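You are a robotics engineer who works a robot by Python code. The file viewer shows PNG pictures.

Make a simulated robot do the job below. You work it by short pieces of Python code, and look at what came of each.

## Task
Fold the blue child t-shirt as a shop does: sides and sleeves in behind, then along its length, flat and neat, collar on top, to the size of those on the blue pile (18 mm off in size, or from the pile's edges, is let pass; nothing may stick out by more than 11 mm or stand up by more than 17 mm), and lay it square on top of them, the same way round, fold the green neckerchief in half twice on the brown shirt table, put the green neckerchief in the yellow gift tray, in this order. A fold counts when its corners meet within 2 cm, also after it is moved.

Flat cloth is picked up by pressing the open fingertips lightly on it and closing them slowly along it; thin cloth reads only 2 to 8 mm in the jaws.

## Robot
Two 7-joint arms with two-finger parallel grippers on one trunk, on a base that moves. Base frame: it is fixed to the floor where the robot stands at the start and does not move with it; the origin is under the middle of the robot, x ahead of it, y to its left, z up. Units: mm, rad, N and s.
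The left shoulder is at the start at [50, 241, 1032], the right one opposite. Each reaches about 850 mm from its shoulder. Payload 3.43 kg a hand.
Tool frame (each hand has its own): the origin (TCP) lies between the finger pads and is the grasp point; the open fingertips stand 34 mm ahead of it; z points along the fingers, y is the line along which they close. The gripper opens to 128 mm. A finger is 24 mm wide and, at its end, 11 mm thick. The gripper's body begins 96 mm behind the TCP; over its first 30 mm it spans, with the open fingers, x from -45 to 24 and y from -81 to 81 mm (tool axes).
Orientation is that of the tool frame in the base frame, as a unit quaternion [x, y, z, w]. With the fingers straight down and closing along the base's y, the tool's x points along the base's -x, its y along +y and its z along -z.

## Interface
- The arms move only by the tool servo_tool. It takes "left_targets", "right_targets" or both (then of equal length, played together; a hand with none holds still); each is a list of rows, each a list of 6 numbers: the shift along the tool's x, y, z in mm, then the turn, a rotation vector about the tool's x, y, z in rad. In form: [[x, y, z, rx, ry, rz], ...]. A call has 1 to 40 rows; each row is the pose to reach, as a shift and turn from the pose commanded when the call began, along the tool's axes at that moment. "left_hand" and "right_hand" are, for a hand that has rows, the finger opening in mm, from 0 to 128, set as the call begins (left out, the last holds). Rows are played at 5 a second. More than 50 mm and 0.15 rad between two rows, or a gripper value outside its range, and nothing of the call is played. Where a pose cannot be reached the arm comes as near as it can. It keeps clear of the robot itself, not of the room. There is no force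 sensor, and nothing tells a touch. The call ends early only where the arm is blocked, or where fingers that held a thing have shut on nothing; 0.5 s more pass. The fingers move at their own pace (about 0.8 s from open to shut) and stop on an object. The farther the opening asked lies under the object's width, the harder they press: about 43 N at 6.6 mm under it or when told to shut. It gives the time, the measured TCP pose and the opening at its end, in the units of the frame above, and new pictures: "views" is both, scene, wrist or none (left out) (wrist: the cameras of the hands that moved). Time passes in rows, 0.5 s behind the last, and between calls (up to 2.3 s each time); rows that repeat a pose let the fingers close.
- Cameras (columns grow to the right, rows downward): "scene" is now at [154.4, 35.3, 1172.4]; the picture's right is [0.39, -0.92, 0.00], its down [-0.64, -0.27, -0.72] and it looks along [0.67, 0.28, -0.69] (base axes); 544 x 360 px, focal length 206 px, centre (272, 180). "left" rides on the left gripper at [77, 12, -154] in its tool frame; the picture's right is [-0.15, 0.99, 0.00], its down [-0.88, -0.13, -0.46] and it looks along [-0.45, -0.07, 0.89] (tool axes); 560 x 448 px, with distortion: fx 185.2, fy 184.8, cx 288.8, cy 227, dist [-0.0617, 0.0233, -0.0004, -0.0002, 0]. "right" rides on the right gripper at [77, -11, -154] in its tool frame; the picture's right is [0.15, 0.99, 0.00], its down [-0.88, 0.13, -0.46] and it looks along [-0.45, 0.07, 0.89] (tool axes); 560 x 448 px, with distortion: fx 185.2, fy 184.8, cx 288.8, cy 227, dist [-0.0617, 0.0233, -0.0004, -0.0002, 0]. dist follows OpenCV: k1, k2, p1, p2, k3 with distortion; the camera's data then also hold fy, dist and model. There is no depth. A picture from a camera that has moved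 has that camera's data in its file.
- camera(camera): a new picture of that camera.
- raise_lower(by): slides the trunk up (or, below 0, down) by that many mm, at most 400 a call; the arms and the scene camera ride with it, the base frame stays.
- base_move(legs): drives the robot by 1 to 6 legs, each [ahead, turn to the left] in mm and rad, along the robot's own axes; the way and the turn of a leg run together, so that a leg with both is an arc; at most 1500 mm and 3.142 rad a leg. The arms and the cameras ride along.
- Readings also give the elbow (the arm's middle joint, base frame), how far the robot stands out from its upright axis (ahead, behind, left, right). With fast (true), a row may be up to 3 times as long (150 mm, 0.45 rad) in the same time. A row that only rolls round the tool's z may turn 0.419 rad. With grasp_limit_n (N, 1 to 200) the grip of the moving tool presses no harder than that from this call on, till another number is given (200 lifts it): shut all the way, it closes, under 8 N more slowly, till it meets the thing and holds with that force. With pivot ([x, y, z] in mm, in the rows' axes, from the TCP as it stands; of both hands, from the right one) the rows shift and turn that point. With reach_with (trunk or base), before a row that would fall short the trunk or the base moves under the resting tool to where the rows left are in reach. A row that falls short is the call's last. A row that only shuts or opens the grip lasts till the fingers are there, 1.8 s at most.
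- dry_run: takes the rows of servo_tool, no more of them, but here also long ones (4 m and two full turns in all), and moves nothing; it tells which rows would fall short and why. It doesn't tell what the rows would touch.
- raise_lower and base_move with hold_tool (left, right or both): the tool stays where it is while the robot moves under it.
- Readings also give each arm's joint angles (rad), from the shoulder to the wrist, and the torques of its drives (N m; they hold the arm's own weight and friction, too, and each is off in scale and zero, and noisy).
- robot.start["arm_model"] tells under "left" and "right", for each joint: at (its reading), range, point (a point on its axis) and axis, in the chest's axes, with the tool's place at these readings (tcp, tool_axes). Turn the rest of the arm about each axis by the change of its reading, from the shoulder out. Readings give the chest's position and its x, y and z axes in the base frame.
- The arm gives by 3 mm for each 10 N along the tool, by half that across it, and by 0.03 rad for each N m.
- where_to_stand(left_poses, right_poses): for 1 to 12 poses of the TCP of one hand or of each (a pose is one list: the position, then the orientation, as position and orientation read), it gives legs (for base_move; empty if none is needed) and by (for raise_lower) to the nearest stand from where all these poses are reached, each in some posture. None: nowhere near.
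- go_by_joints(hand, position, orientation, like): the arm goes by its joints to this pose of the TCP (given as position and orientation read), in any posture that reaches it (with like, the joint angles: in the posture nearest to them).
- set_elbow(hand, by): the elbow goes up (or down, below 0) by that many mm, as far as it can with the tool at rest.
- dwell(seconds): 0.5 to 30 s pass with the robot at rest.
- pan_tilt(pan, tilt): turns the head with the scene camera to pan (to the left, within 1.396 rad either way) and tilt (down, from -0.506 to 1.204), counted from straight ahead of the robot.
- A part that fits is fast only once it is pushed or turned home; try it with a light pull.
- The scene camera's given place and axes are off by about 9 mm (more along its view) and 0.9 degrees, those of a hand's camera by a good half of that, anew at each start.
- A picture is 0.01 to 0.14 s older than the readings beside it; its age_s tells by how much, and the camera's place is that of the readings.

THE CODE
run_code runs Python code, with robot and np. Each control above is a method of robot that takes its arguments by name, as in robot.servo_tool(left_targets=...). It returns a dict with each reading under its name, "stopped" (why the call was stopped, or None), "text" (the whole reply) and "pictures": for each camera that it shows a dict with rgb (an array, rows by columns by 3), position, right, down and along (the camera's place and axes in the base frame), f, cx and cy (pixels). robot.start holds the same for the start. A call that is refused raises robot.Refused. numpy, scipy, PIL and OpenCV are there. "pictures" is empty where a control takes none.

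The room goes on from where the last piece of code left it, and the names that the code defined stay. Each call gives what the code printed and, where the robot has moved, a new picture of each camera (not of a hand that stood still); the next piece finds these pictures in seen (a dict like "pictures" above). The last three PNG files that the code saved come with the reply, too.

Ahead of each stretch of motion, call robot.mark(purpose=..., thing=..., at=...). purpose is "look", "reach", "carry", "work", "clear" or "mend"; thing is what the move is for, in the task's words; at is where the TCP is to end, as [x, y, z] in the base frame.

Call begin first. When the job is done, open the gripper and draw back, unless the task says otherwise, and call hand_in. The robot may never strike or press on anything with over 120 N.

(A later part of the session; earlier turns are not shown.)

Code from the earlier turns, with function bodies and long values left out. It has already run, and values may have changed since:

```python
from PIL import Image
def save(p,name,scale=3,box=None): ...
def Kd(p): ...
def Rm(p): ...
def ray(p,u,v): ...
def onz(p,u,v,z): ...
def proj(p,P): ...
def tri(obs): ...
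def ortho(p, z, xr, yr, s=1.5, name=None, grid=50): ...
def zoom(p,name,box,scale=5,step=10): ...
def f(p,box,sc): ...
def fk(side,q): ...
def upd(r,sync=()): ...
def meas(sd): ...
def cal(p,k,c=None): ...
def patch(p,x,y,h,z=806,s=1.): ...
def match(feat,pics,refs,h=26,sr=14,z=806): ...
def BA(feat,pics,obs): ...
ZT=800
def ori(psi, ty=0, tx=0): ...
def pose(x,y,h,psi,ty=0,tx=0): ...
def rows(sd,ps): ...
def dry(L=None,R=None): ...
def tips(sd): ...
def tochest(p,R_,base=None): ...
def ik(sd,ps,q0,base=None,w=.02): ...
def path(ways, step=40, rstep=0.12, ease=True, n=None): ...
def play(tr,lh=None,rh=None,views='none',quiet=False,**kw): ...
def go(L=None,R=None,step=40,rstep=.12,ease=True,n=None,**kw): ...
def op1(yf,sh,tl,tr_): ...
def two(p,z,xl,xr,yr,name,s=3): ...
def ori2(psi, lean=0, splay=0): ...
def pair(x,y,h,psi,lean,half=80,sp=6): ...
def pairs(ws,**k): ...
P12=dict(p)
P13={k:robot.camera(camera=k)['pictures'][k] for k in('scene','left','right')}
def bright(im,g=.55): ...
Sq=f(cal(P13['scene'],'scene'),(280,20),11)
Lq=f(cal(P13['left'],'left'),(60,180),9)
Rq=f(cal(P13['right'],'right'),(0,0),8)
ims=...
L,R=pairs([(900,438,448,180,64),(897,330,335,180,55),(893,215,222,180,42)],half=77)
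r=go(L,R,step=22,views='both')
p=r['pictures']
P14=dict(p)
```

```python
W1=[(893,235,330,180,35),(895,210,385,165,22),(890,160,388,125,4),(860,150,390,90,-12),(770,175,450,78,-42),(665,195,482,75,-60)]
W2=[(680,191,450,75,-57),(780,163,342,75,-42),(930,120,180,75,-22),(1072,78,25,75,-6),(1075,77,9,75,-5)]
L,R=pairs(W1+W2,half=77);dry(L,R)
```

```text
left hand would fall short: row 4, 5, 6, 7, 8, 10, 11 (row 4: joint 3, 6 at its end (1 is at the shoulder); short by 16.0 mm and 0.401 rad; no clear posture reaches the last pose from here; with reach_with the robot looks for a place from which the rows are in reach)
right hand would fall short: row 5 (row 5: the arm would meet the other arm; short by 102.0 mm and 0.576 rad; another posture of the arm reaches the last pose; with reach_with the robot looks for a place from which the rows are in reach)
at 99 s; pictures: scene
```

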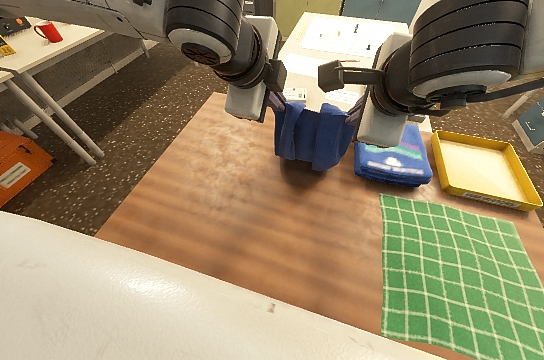

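```python
for y0,le in((40,25),(70,25),(100,30)):
    W1=[(900,225,330,180,38),(915,200,470,180,38),(925,y0,474,180,le)]
    W2=[(925,y0+20,440,180,le),(925,y0+240,215,180,20),(925,y0+445,12,180,42)]
    L,R=pairs(W1+W2,half=77);print(y0);dry(L,R)
print('repinch')
for y,le,sp in((330,0,8),(345,4,10),(360,8,10)):
    L,R=pairs([(925,250,150,180,10),(930,y,30,180,le),(930,y,2,180,le)],half=77,sp=sp);print(y);dry(L,R)
```

```text
40
every row is in reach
70
left hand would fall short: row 6 (row 6: the arm is stretched; short by 23.0 mm and 0.035 rad; the last pose is in reach with the trunk moved by -100.0 mm; with reach_with the robot looks for a place from which the rows are in reach)
right hand would fall short: row 6 (row 6: the arm is stretched; short by 33.0 mm and 0.052 rad; no clear posture reaches the last pose from here; it does with the base 100.0 mm ahead and 0.0 to the left; with reach_with the robot looks for a place from which the rows are in reach)
100
left hand would fall short: row 6 (row 6: the arm is stretched; short by 72.0 mm and 0.105 rad; no clear posture reaches the last pose from here; it does with the base 100.0 mm ahead and 0.0 to the left; with reach_with the robot looks for a place from which the rows are in reach)
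right hand would fall short: row 6 (row 6: the arm is stretched; short by 84.0 mm and 0.122 rad; no clear posture reaches the last pose from here; it does with the base 100.0 mm ahead and 0.0 to the left; with reach_with the robot looks for a place from which the rows are in reach)
repinch
330
every row is in reach
345
every row is in reach
360
every row is in reach
at 103 s; pictures: scene
```

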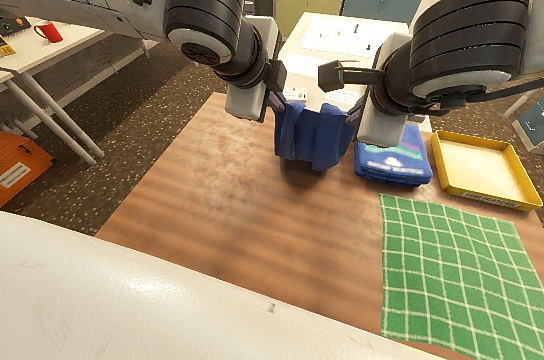

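```python
for y0,le in((0,15),(0,25),(-30,10),(-30,18),(-60,5),(-60,12)):
    W1=[(900,225,330,180,38),(915,200,470,180,38),(925,y0,470,180,le)]
    W2=[(925,y0+20,440,180,le),(925,y0+240,215,180,10),(925,y0+445,12,180,30)]
    L,R=pairs(W1+W2,half=77);print(y0,le);dry(L,R)
```

```text
0 15
every row is in reach
0 25
left hand would fall short: row 3 (row 3: the arm would meet the robot's body; short by 9.0 mm and 0.017 rad; another posture of the arm reaches the last pose; with reach_with the robot looks for a place from which the rows are in reach)
right hand would fall short: row 3, 4 (row 3: the arm would meet the robot's body; short by 51.0 mm and 0.052 rad; another posture of the arm reaches the last pose; with reach_with the robot looks for a place from which the rows are in reach)
-30 10
left hand would fall short: row 3 (row 3: the arm would meet the robot's body; short by 8.0 mm and 0.017 rad; another posture of the arm reaches the last pose; with reach_with the robot looks for a place from which the rows are in reach)
right hand would fall short: row 3 (row 3: the arm would meet the robot's body; short by 9.0 mm and 0.017 rad; another posture of the arm reaches the last pose; with reach_with the robot looks for a place from which the rows are in reach)
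-30 18
left hand would fall short: row 3 (row 3: the arm would meet the robot's body; short by 16.0 mm and 0.035 rad; another posture of the arm reaches the last pose; with reach_with the robot looks for a place from which the rows are in reach)
right hand would fall short: row 3, 4 (row 3: the arm would meet the robot's body; short by 63.0 mm and 0.105 rad; another posture of the arm reaches the last pose; with reach_with the robot looks for a place from which the rows are in reach)
-60 5
left hand would fall short: row 3 (row 3: the arm would meet the robot's body; short by 23.0 mm and 0.052 rad; another posture of the arm reaches the last pose; with reach_with the robot looks for a place from which the rows are in reach)
right hand would fall short: row 3, 4 (row 3: the arm would meet the robot's body; short by 29.0 mm and 0.07 rad; another posture of the arm reaches the last pose; with reach_with the robot looks for a place from which the rows are in reach)
-60 12
left hand would fall short: row 3, 4 (row 3: the arm would meet the robot's body; short by 31.0 mm and 0.052 rad; another posture of the arm reaches the last pose; with reach_with the robot looks for a place from which the rows are in reach)
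right hand would fall short: row 3, 4, 5 (row 3: the arm would meet the robot's body; short by 75.0 mm and 0.14 rad; another posture of the arm reaches the last pose; with reach_with the robot looks for a place from which the rows are in reach)
at 107 s; pictures: scene
```

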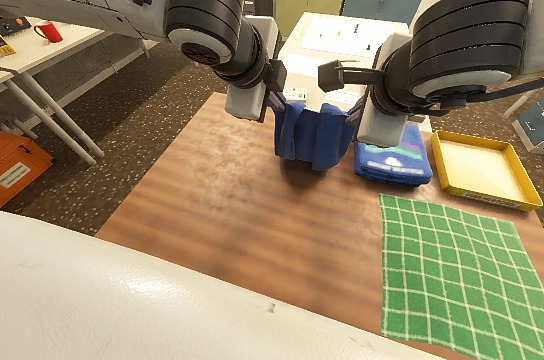

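```python
robot.mark(purpose="mend",thing="blue child t-shirt",at=[818,435,842])
W1=[(895,222,330,180,38),(897,205,440,180,36),(900,160,474,180,30),(900,5,470,180,15)]
L,R=pairs(W1,half=77)
W2=[(900,22,440,180,15),(898,120,335,180,12),(896,240,212,180,10),(895,445,22,180,30),(895,458,12,180,32)]
L2,R2=pairs(W2,half=77)
dry(L+L2,R+R2)
r=go(L,R,step=28,views='both')
p=r['pictures'];save(bright(p['scene']['rgb'],.7),'a.png',3);save(bright(p['right']['rgb'],.7),'c.png',3,(0,0,450,330))
```

```text
right hand would fall short: row 9 (row 9: the arm is stretched; short by 8.0 mm and 0.017 rad; the last pose is in reach with the trunk moved by -50.0 mm; with reach_with the robot looks for a place from which the rows are in reach)
left t 111.4 tips [823.1   5.6 471.4] err [0.1 0.8 1.4] rot 0.005 gap 4.7 q [2.513, 0.599, -1.391, 1.716, 2.297, -1.89, -0.234] tq [9.61, -1.72, 2.43, -3.48]
right t 111.4 tips [977.4   5.  470.5] err [ 0.3 -0.   0.5] rot 0.003 gap 4.7 q [2.634, 0.394, -1.545, 1.613, -0.771, 1.738, -0.23] tq [6.15, 0.71, 3.72, -5.11]
at 112 s; pictures: scene, right, left, a.png, c.png
```

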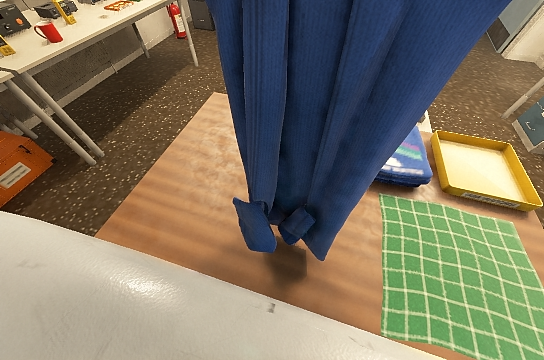

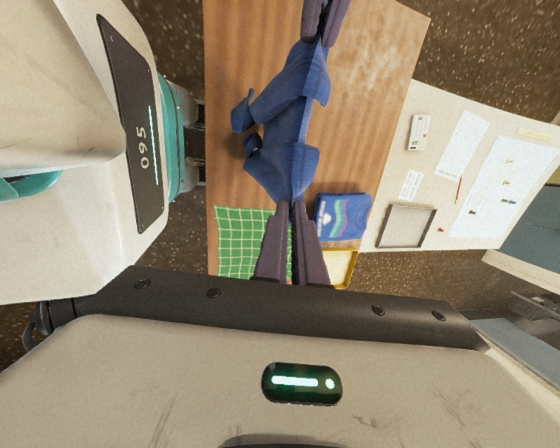

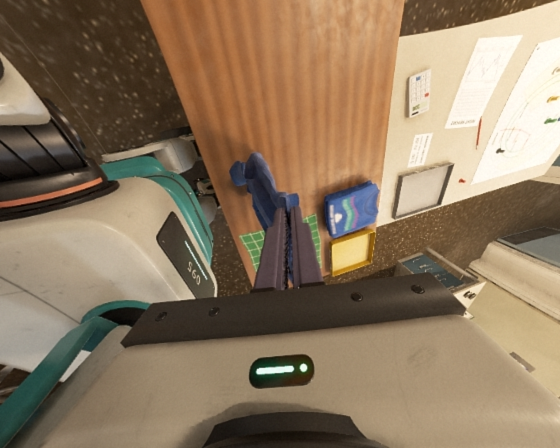

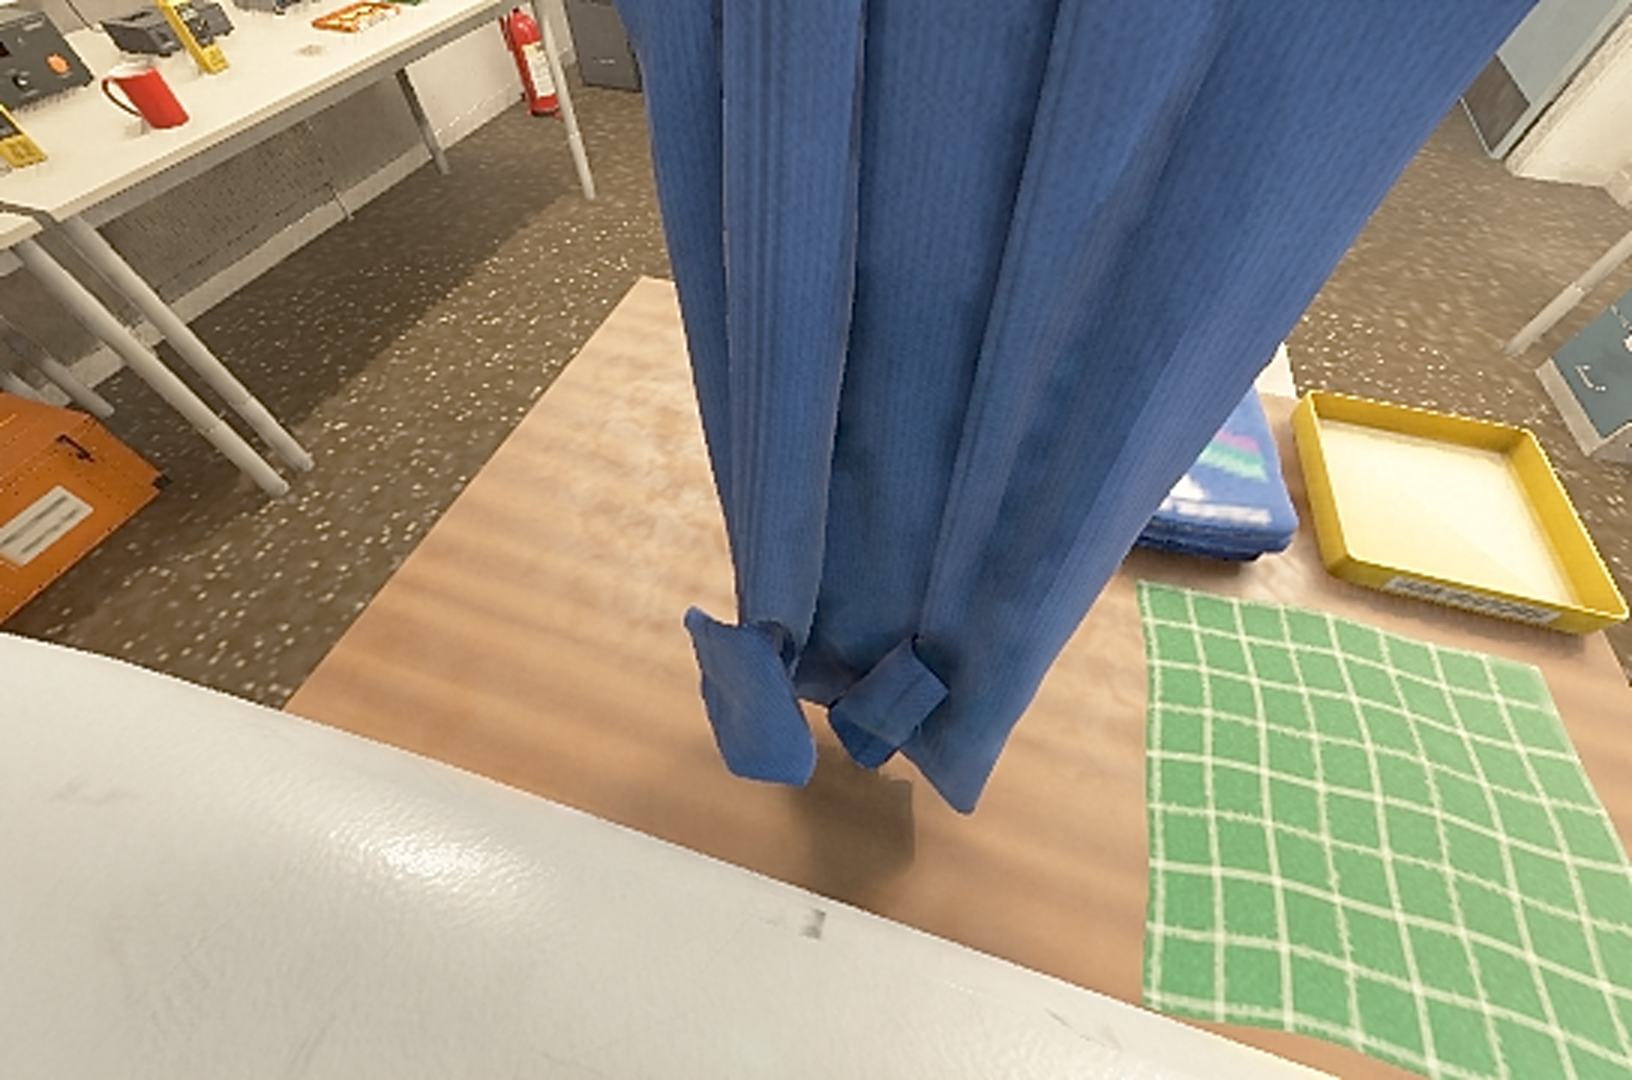

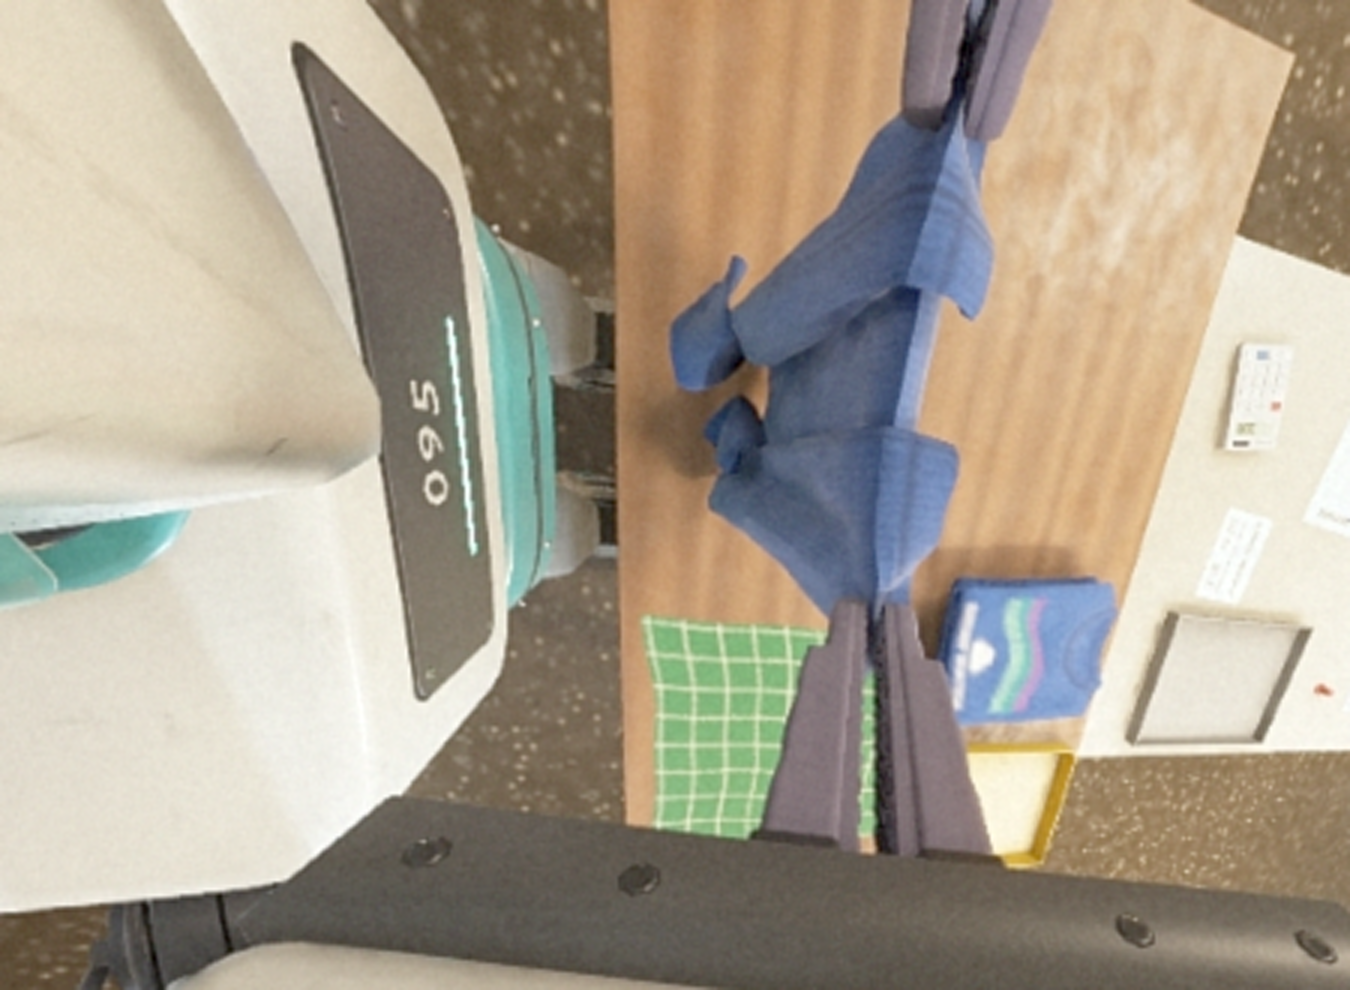

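```python
W2=[(900,36,446,180,15),(898,135,335,180,12),(896,255,212,180,13),(895,445,30,180,34),(895,468,14,180,38)]
L2,R2=pairs(W2,half=77);dry(L2,R2)
r=go(L2,R2,step=22,views='both')
p=r['pictures'];P15=dict(p);save(bright(p['scene']['rgb'],.8),'a.png',6,(200,80,400,300))
ortho(cal(p['scene'],'scene'),806,(740,1060),(-60,520),2.4,'b.png')
```

```text
every row is in reach
left t 120.8 tips [819. 467.  14.] err [ 0.9 -0.9  0.1] rot 0.004 gap 4.7 q [1.421, 0.182, -1.82, 0.712, 1.33, -0.674, -0.864] tq [24.61, -0.61, 2.9, -0.67]
right t 120.8 tips [972.8 467.5  13.8] err [ 0.8 -0.6 -0.2] rot 0.004 gap 4.7 q [1.422, -0.115, -2.011, 0.414, -1.581, 0.654, -0.894] tq [15.93, -0.4, 2.77, -2.19]
at 121 s; pictures: scene, right, left, a.png, b.png
```

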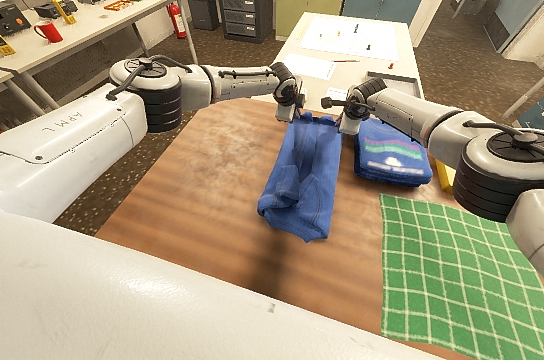

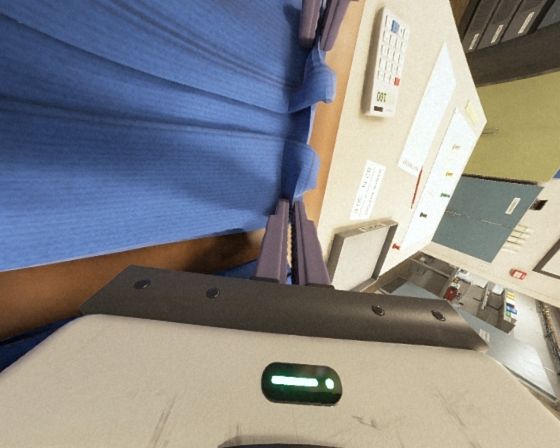

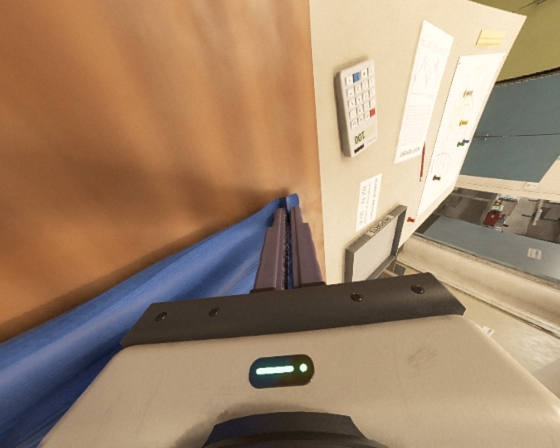

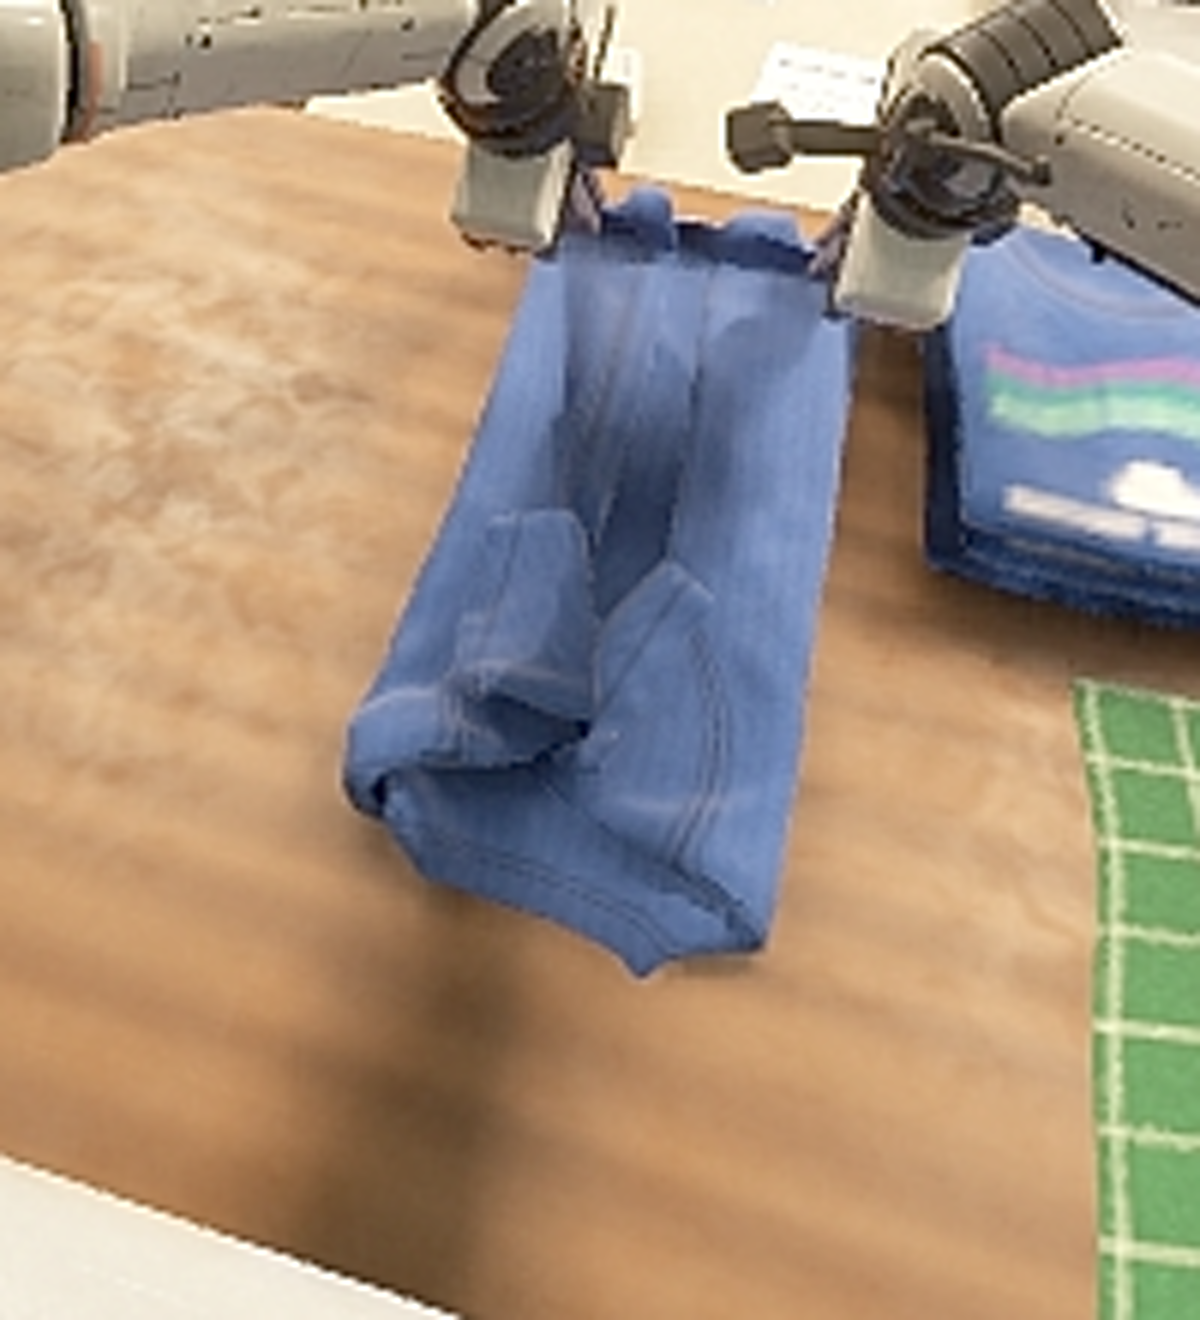

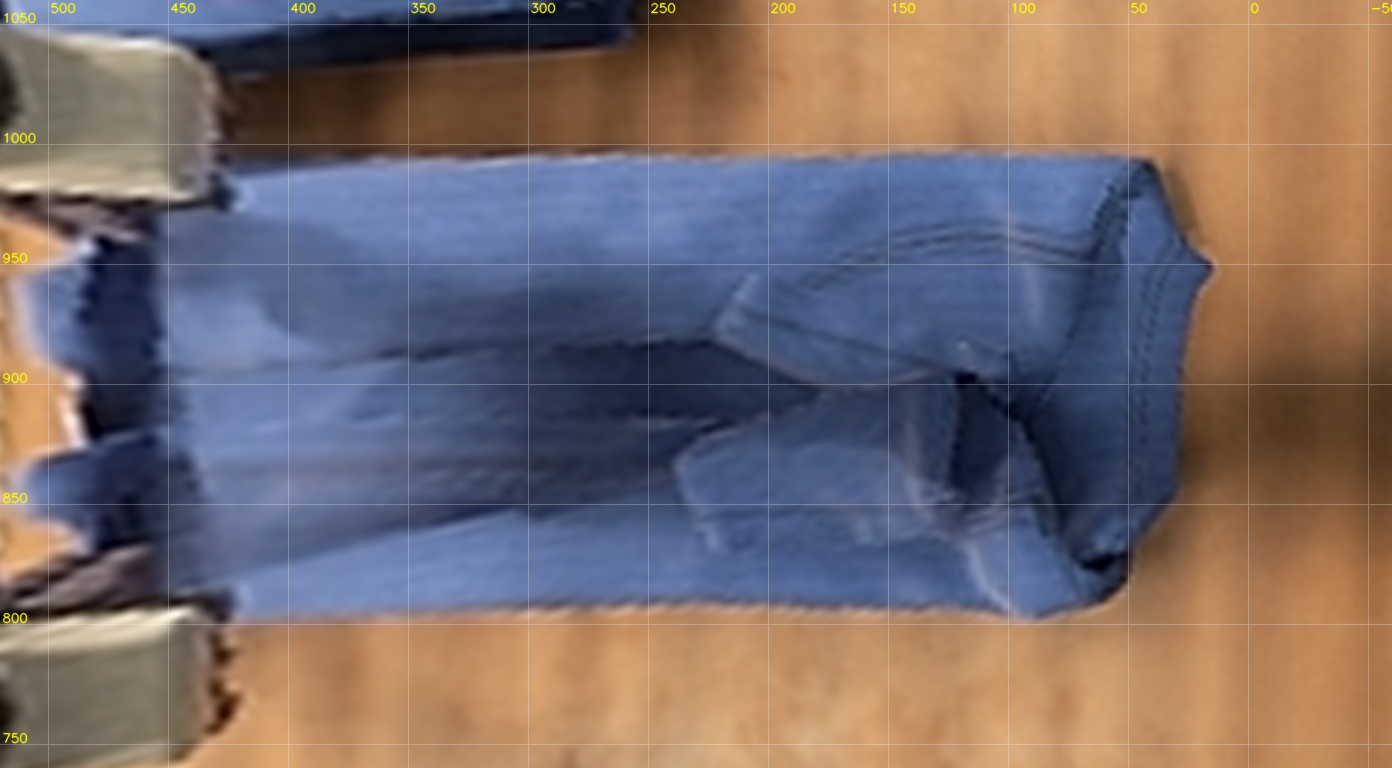

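```python
robot.mark(purpose="clear",thing="blue child t-shirt",at=[800,150,920])
L,R=pairs([(895,468,19,180,38),(895,467,23,180,38),(895,460,36,180,38),(895,440,65,180,36)],half=77)
r=play({'left':L,'right':R},lh=28,rh=28,quiet=True)
robot.mark(purpose="mend",thing="blue child t-shirt",at=[800,140,920])
r=go([pose(805,300,95,180,15),pose(800,140,85,180,0)],[pose(985,300,95,180,15),pose(1000,130,85,180,0)],step=45,views='both')
p=r['pictures'];P16=dict(p)
a=ortho(cal(p['left'],'left'),812,(770,1030),(-20,300),3.2,grid=25);b=ortho(cal(p['right'],'right'),812,(770,1030),(-20,300),3.2,grid=25)
Image.fromarray(bright(np.vstack([b,a]),.8)).save('a.png')
save(bright(p['scene']['rgb'],.8),'b.png',6,(200,80,400,300))
```

```text
left t 124.0 tips [800.6 138.9  85.4] err [ 0.6 -1.1  0.4] rot 0.002 gap 27.7 q [1.78, 0.597, -1.854, 1.792, 1.705, -1.375, -0.414] tq [17.54, -1.22, 4.18, -1.33]
right t 124.0 tips [1000.9  129.9   85.5] err [ 0.9 -0.2  0.5] rot 0.004 gap 27.7 q [1.923, 0.332, -2.025, 1.719, -1.271, 1.208, -0.323] tq [11.35, 0.23, 7.85, -2.0]
at 124 s; pictures: scene, right, left, a.png, b.png
```

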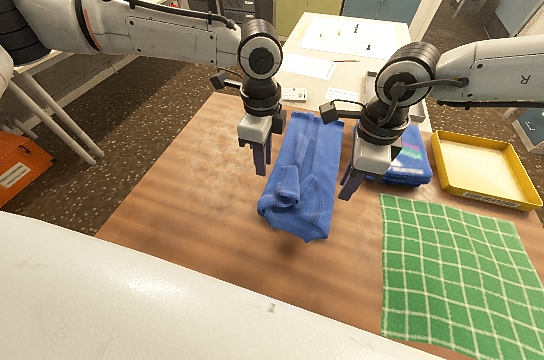

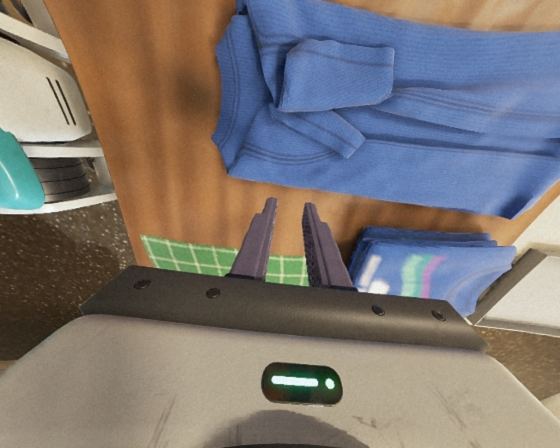

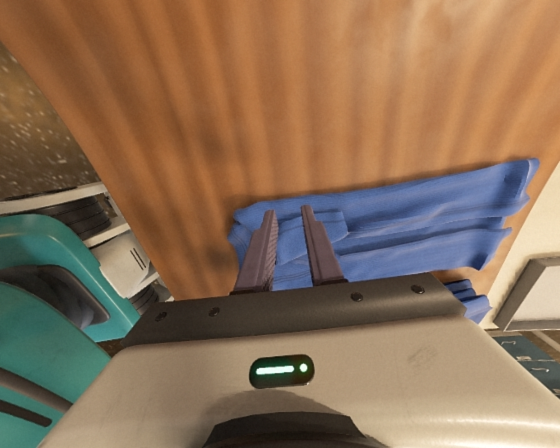

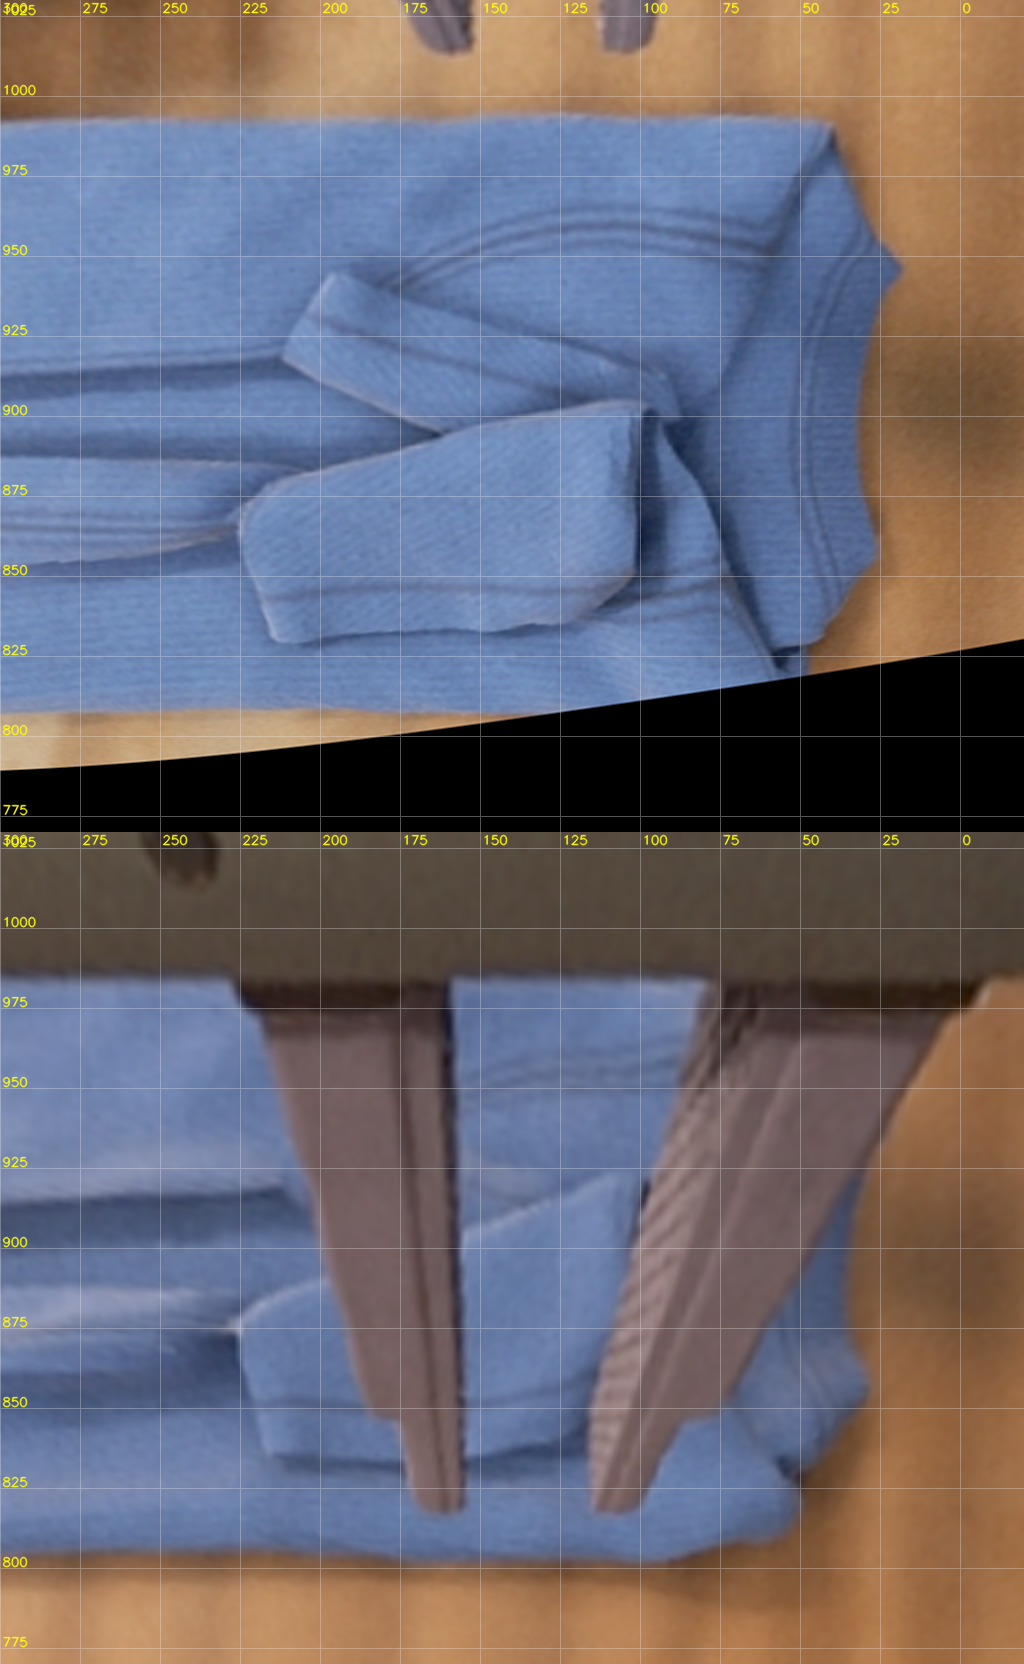

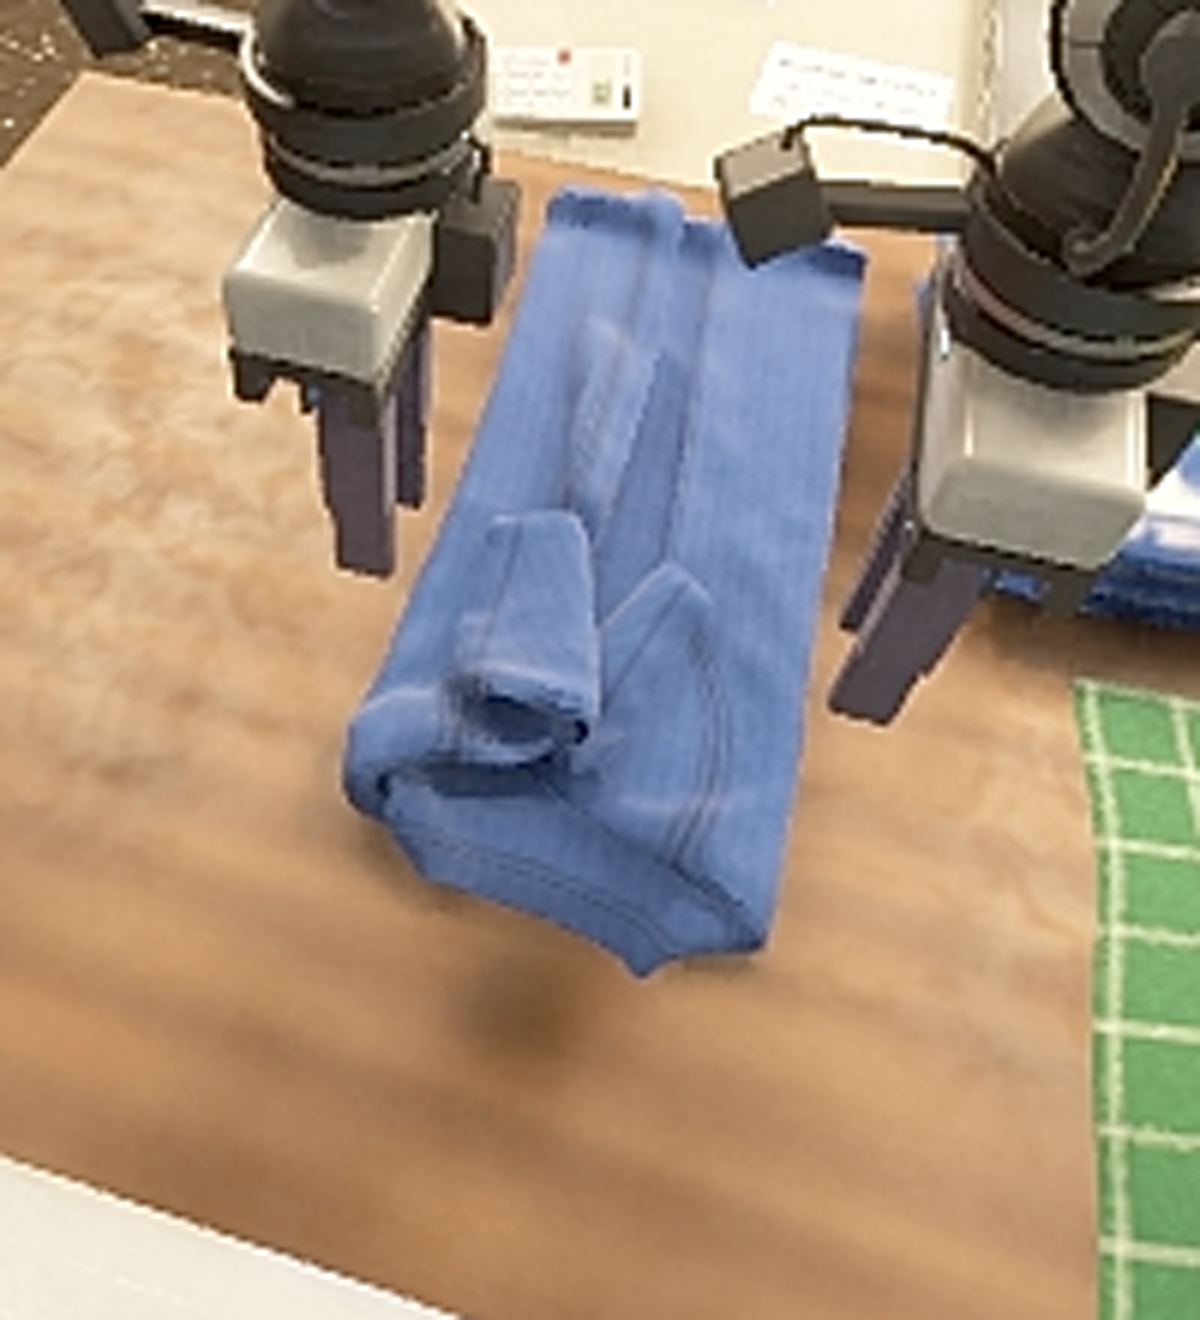

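```python
save(bright(P16['right']['rgb'],.85),'a.png',7,(200,0,420,200))
save(bright(P16['left']['rgb'],.85),'b.png',5,(215,140,555,310))
save(bright(P16['scene']['rgb'],.8),'c.png',14,(248,150,342,250))
```

```text
at 124 s; pictures: a.png, b.png, c.png
```

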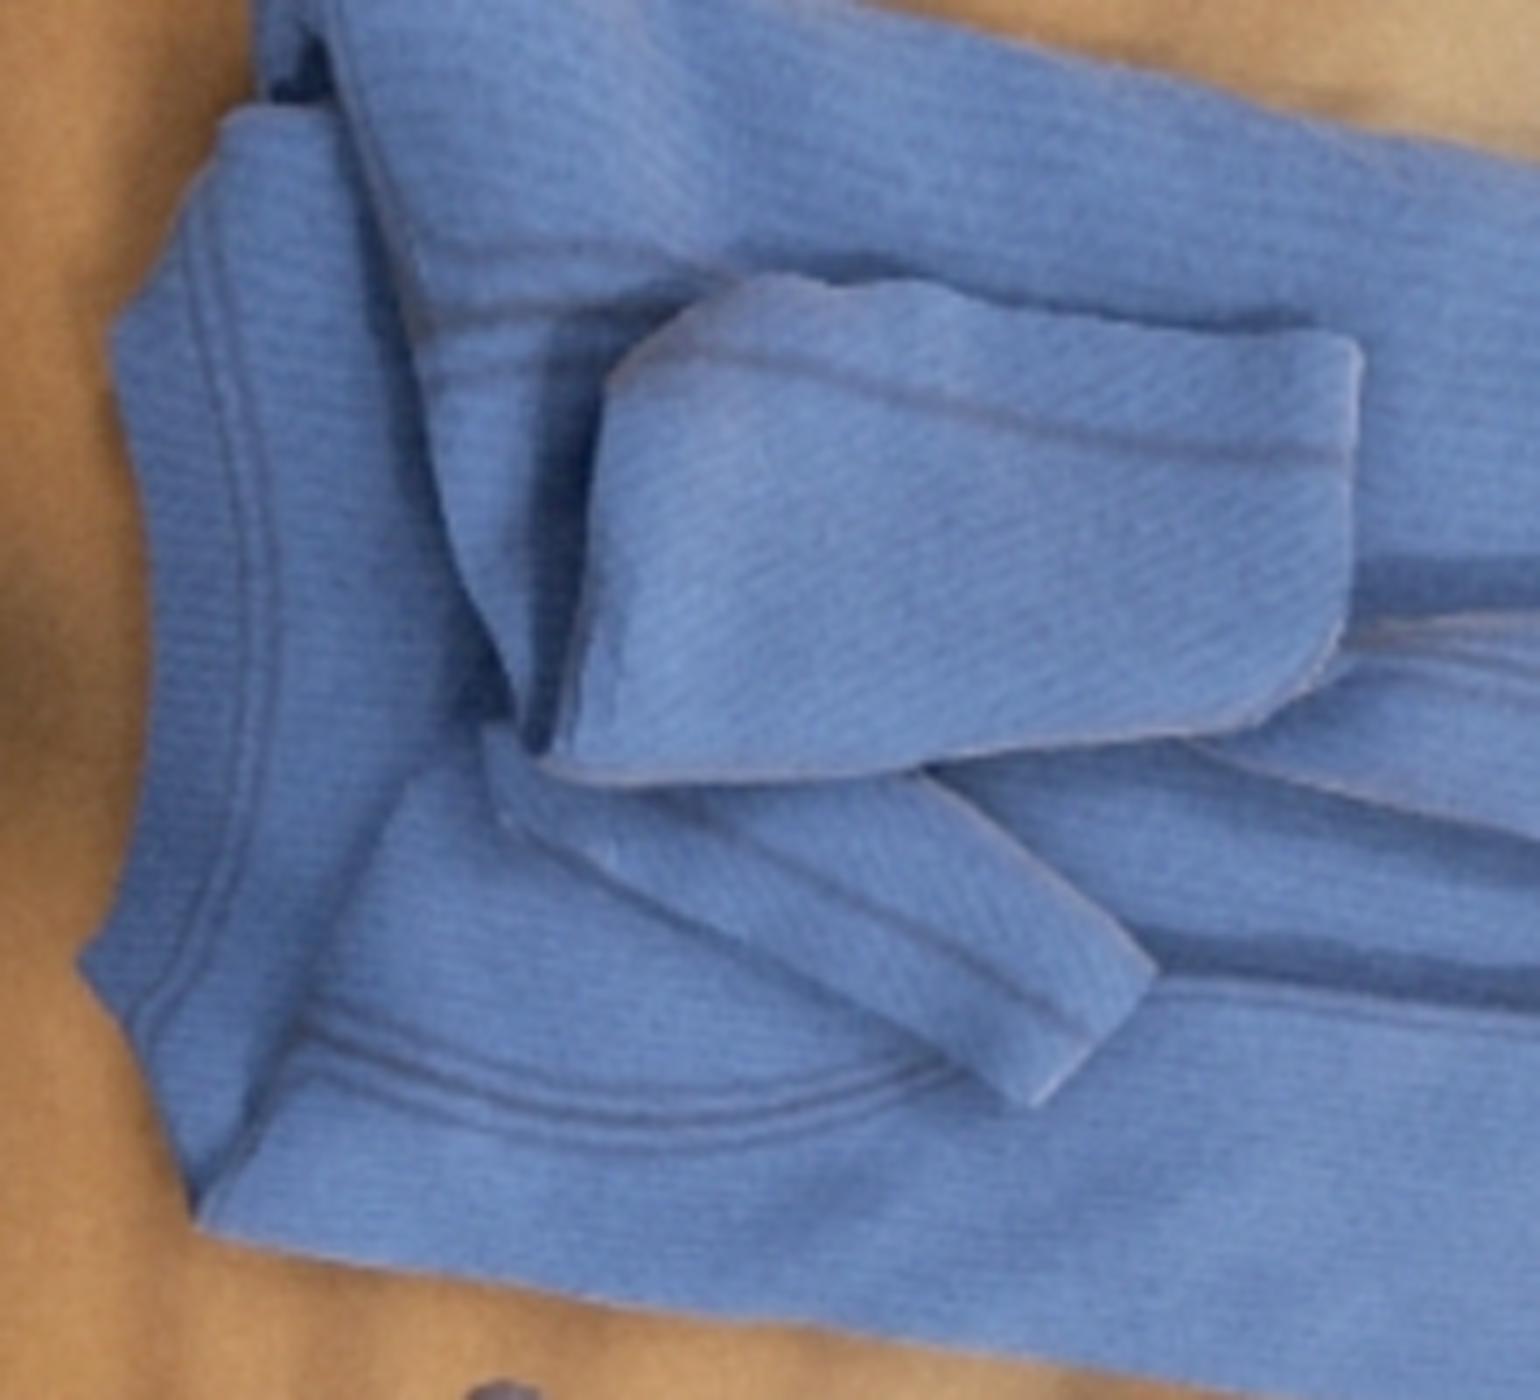

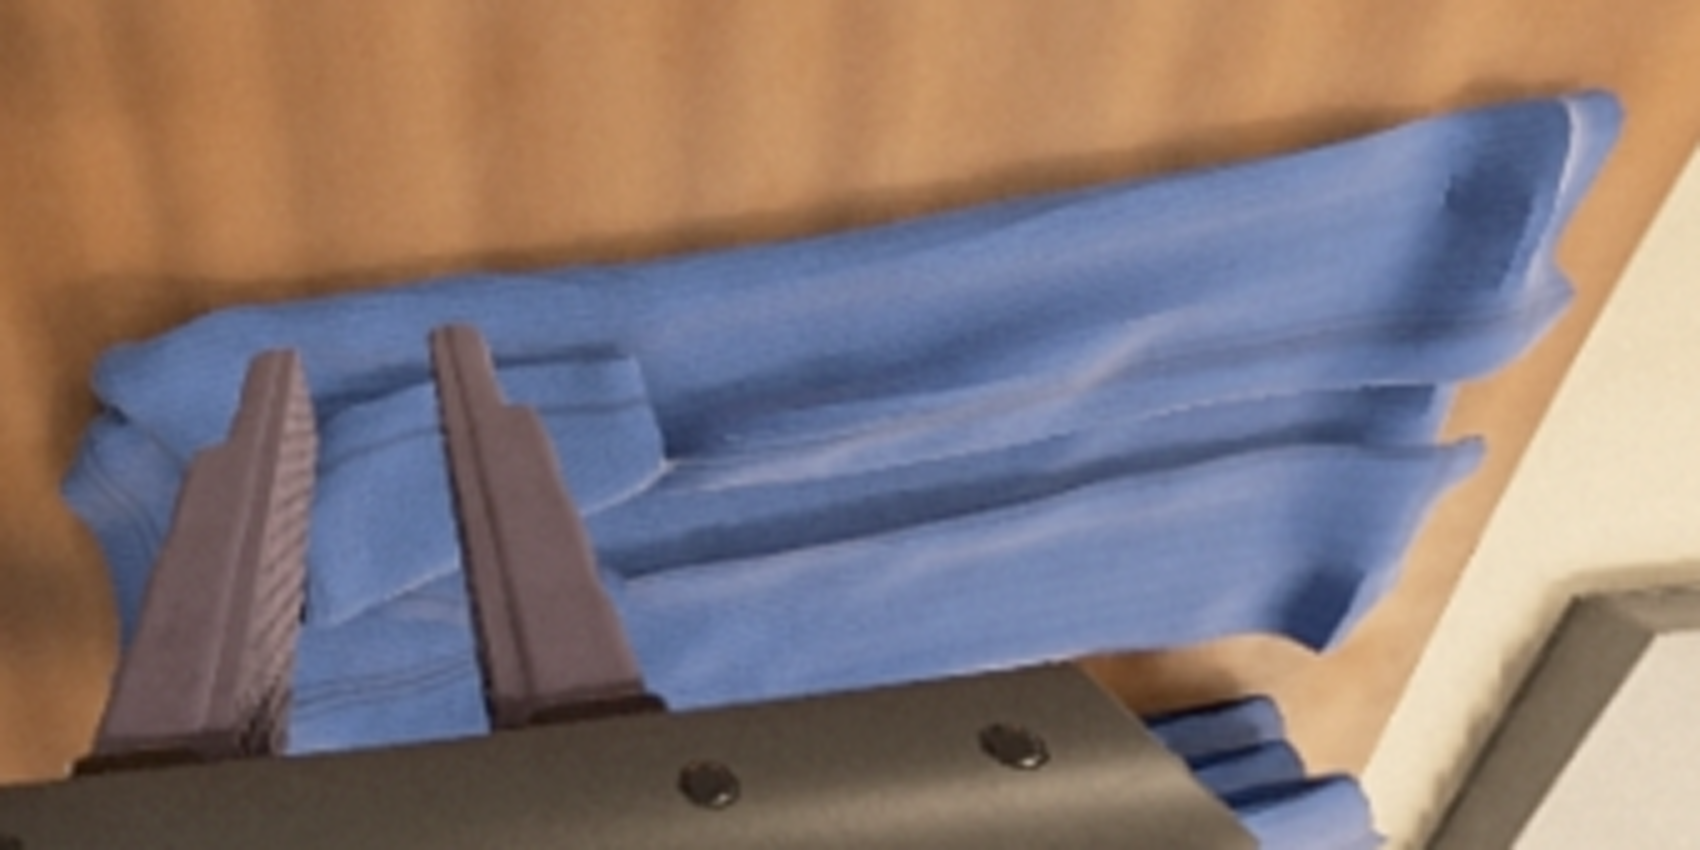

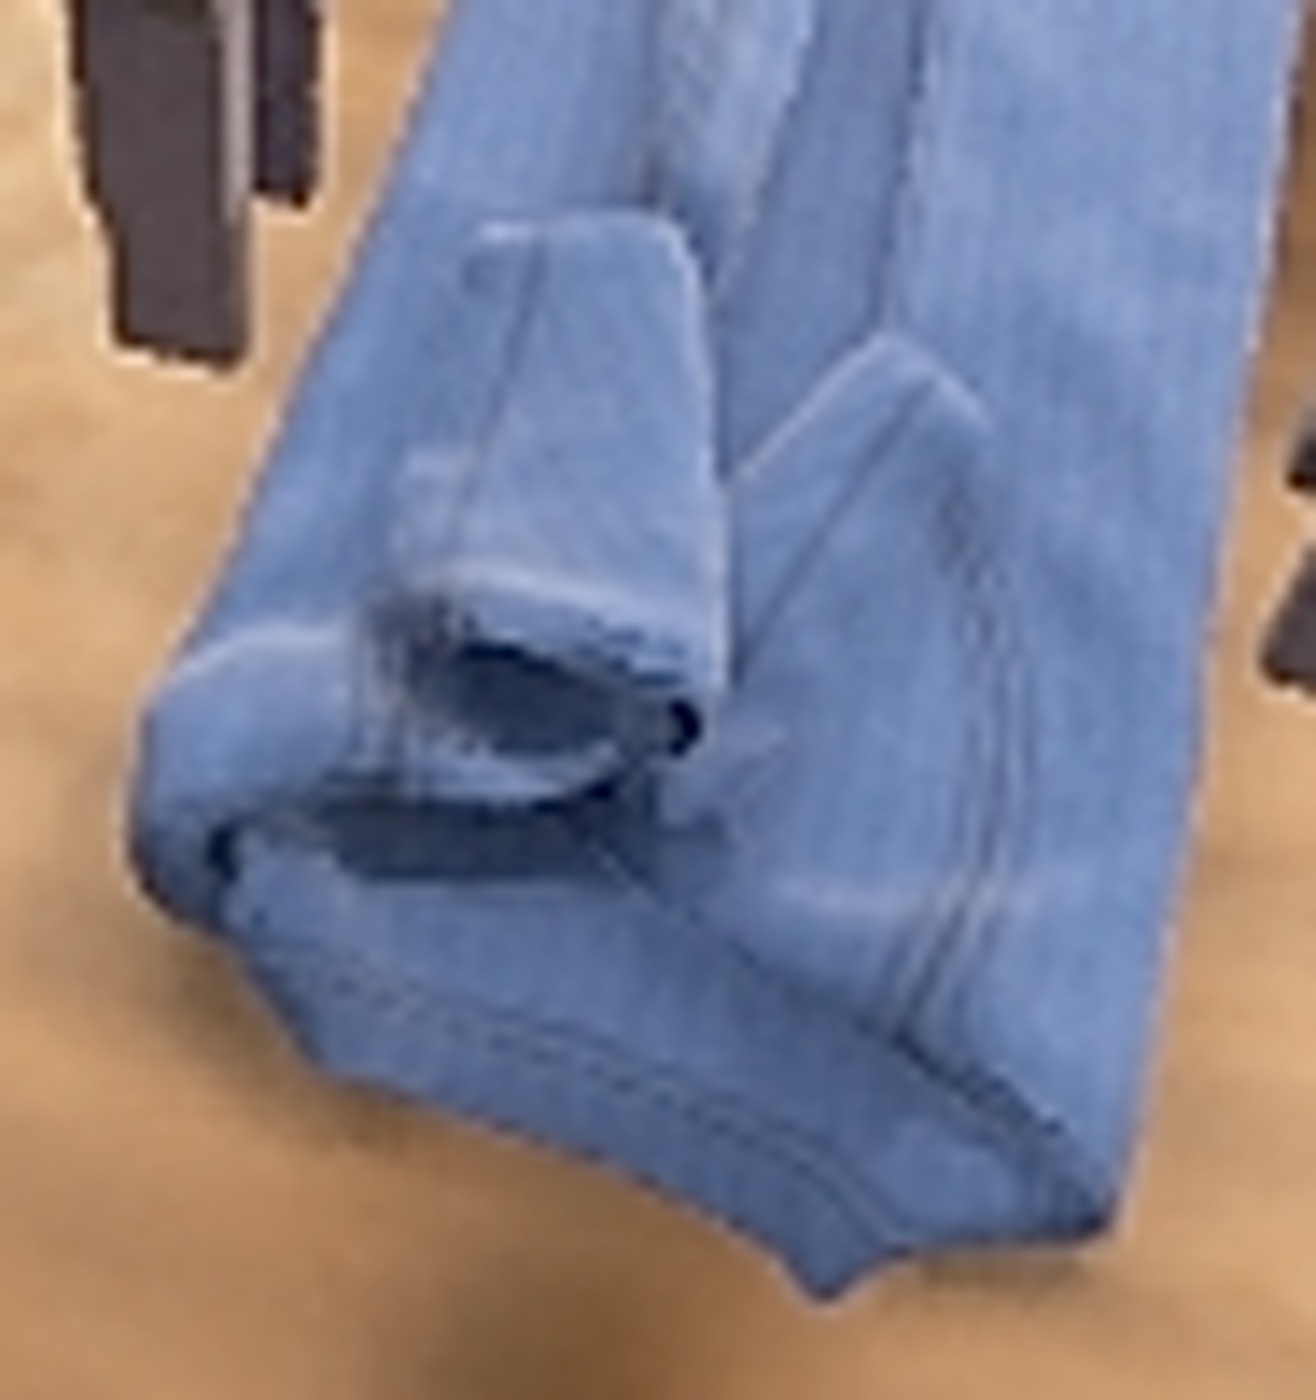

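```python
robot.mark(purpose="mend",thing="blue child t-shirt",at=[975,168,848])
r=go([pose(812,166,32,180),pose(816,166,9,180)],[pose(1060,125,85,180),pose(1075,122,85,180)],step=22,lh=54,quiet=True)
L=[pose(846,166,11,180),pose(895,167,14,180),pose(972,172,15,180,0,-8),pose(985,173,40,180,0,-8)]
R=[pose(1085,120,85,180),pose(1110,118,85,180),pose(1170,115,85,180),pose(1180,115,85,180)]
dry(L,R)
r=go(L,R,step=15,views='both')
p=r['pictures'];P17=dict(p)
a=ortho(cal(p['left'],'left'),812,(770,1030),(-20,340),3.2,grid=25)
Image.fromarray(bright(a,.8)).save('a.png')
save(bright(p['scene']['rgb'],.8),'b.png',6,(200,80,400,300))
```

```text
every row is in reach
left t 128.7 tips [985.6 171.9  40.2] err [ 0.7 -1.   0.2] rot 0.005 gap 53.4 q [1.614, -0.138, -1.84, 1.072, 1.693, -1.484, -0.375] tq [20.25, -0.21, 3.82, -0.79]
right t 128.7 tips [1180.4  114.9   85.2] err [ 0.4 -0.1  0.2] rot 0.004 gap 27.7 q [2.025, 0.866, -2.161, 1.95, -1.377, 1.253, -0.611] tq [9.27, -1.92, 7.57, -1.52]
at 129 s; pictures: scene, right, left, a.png, b.png
```

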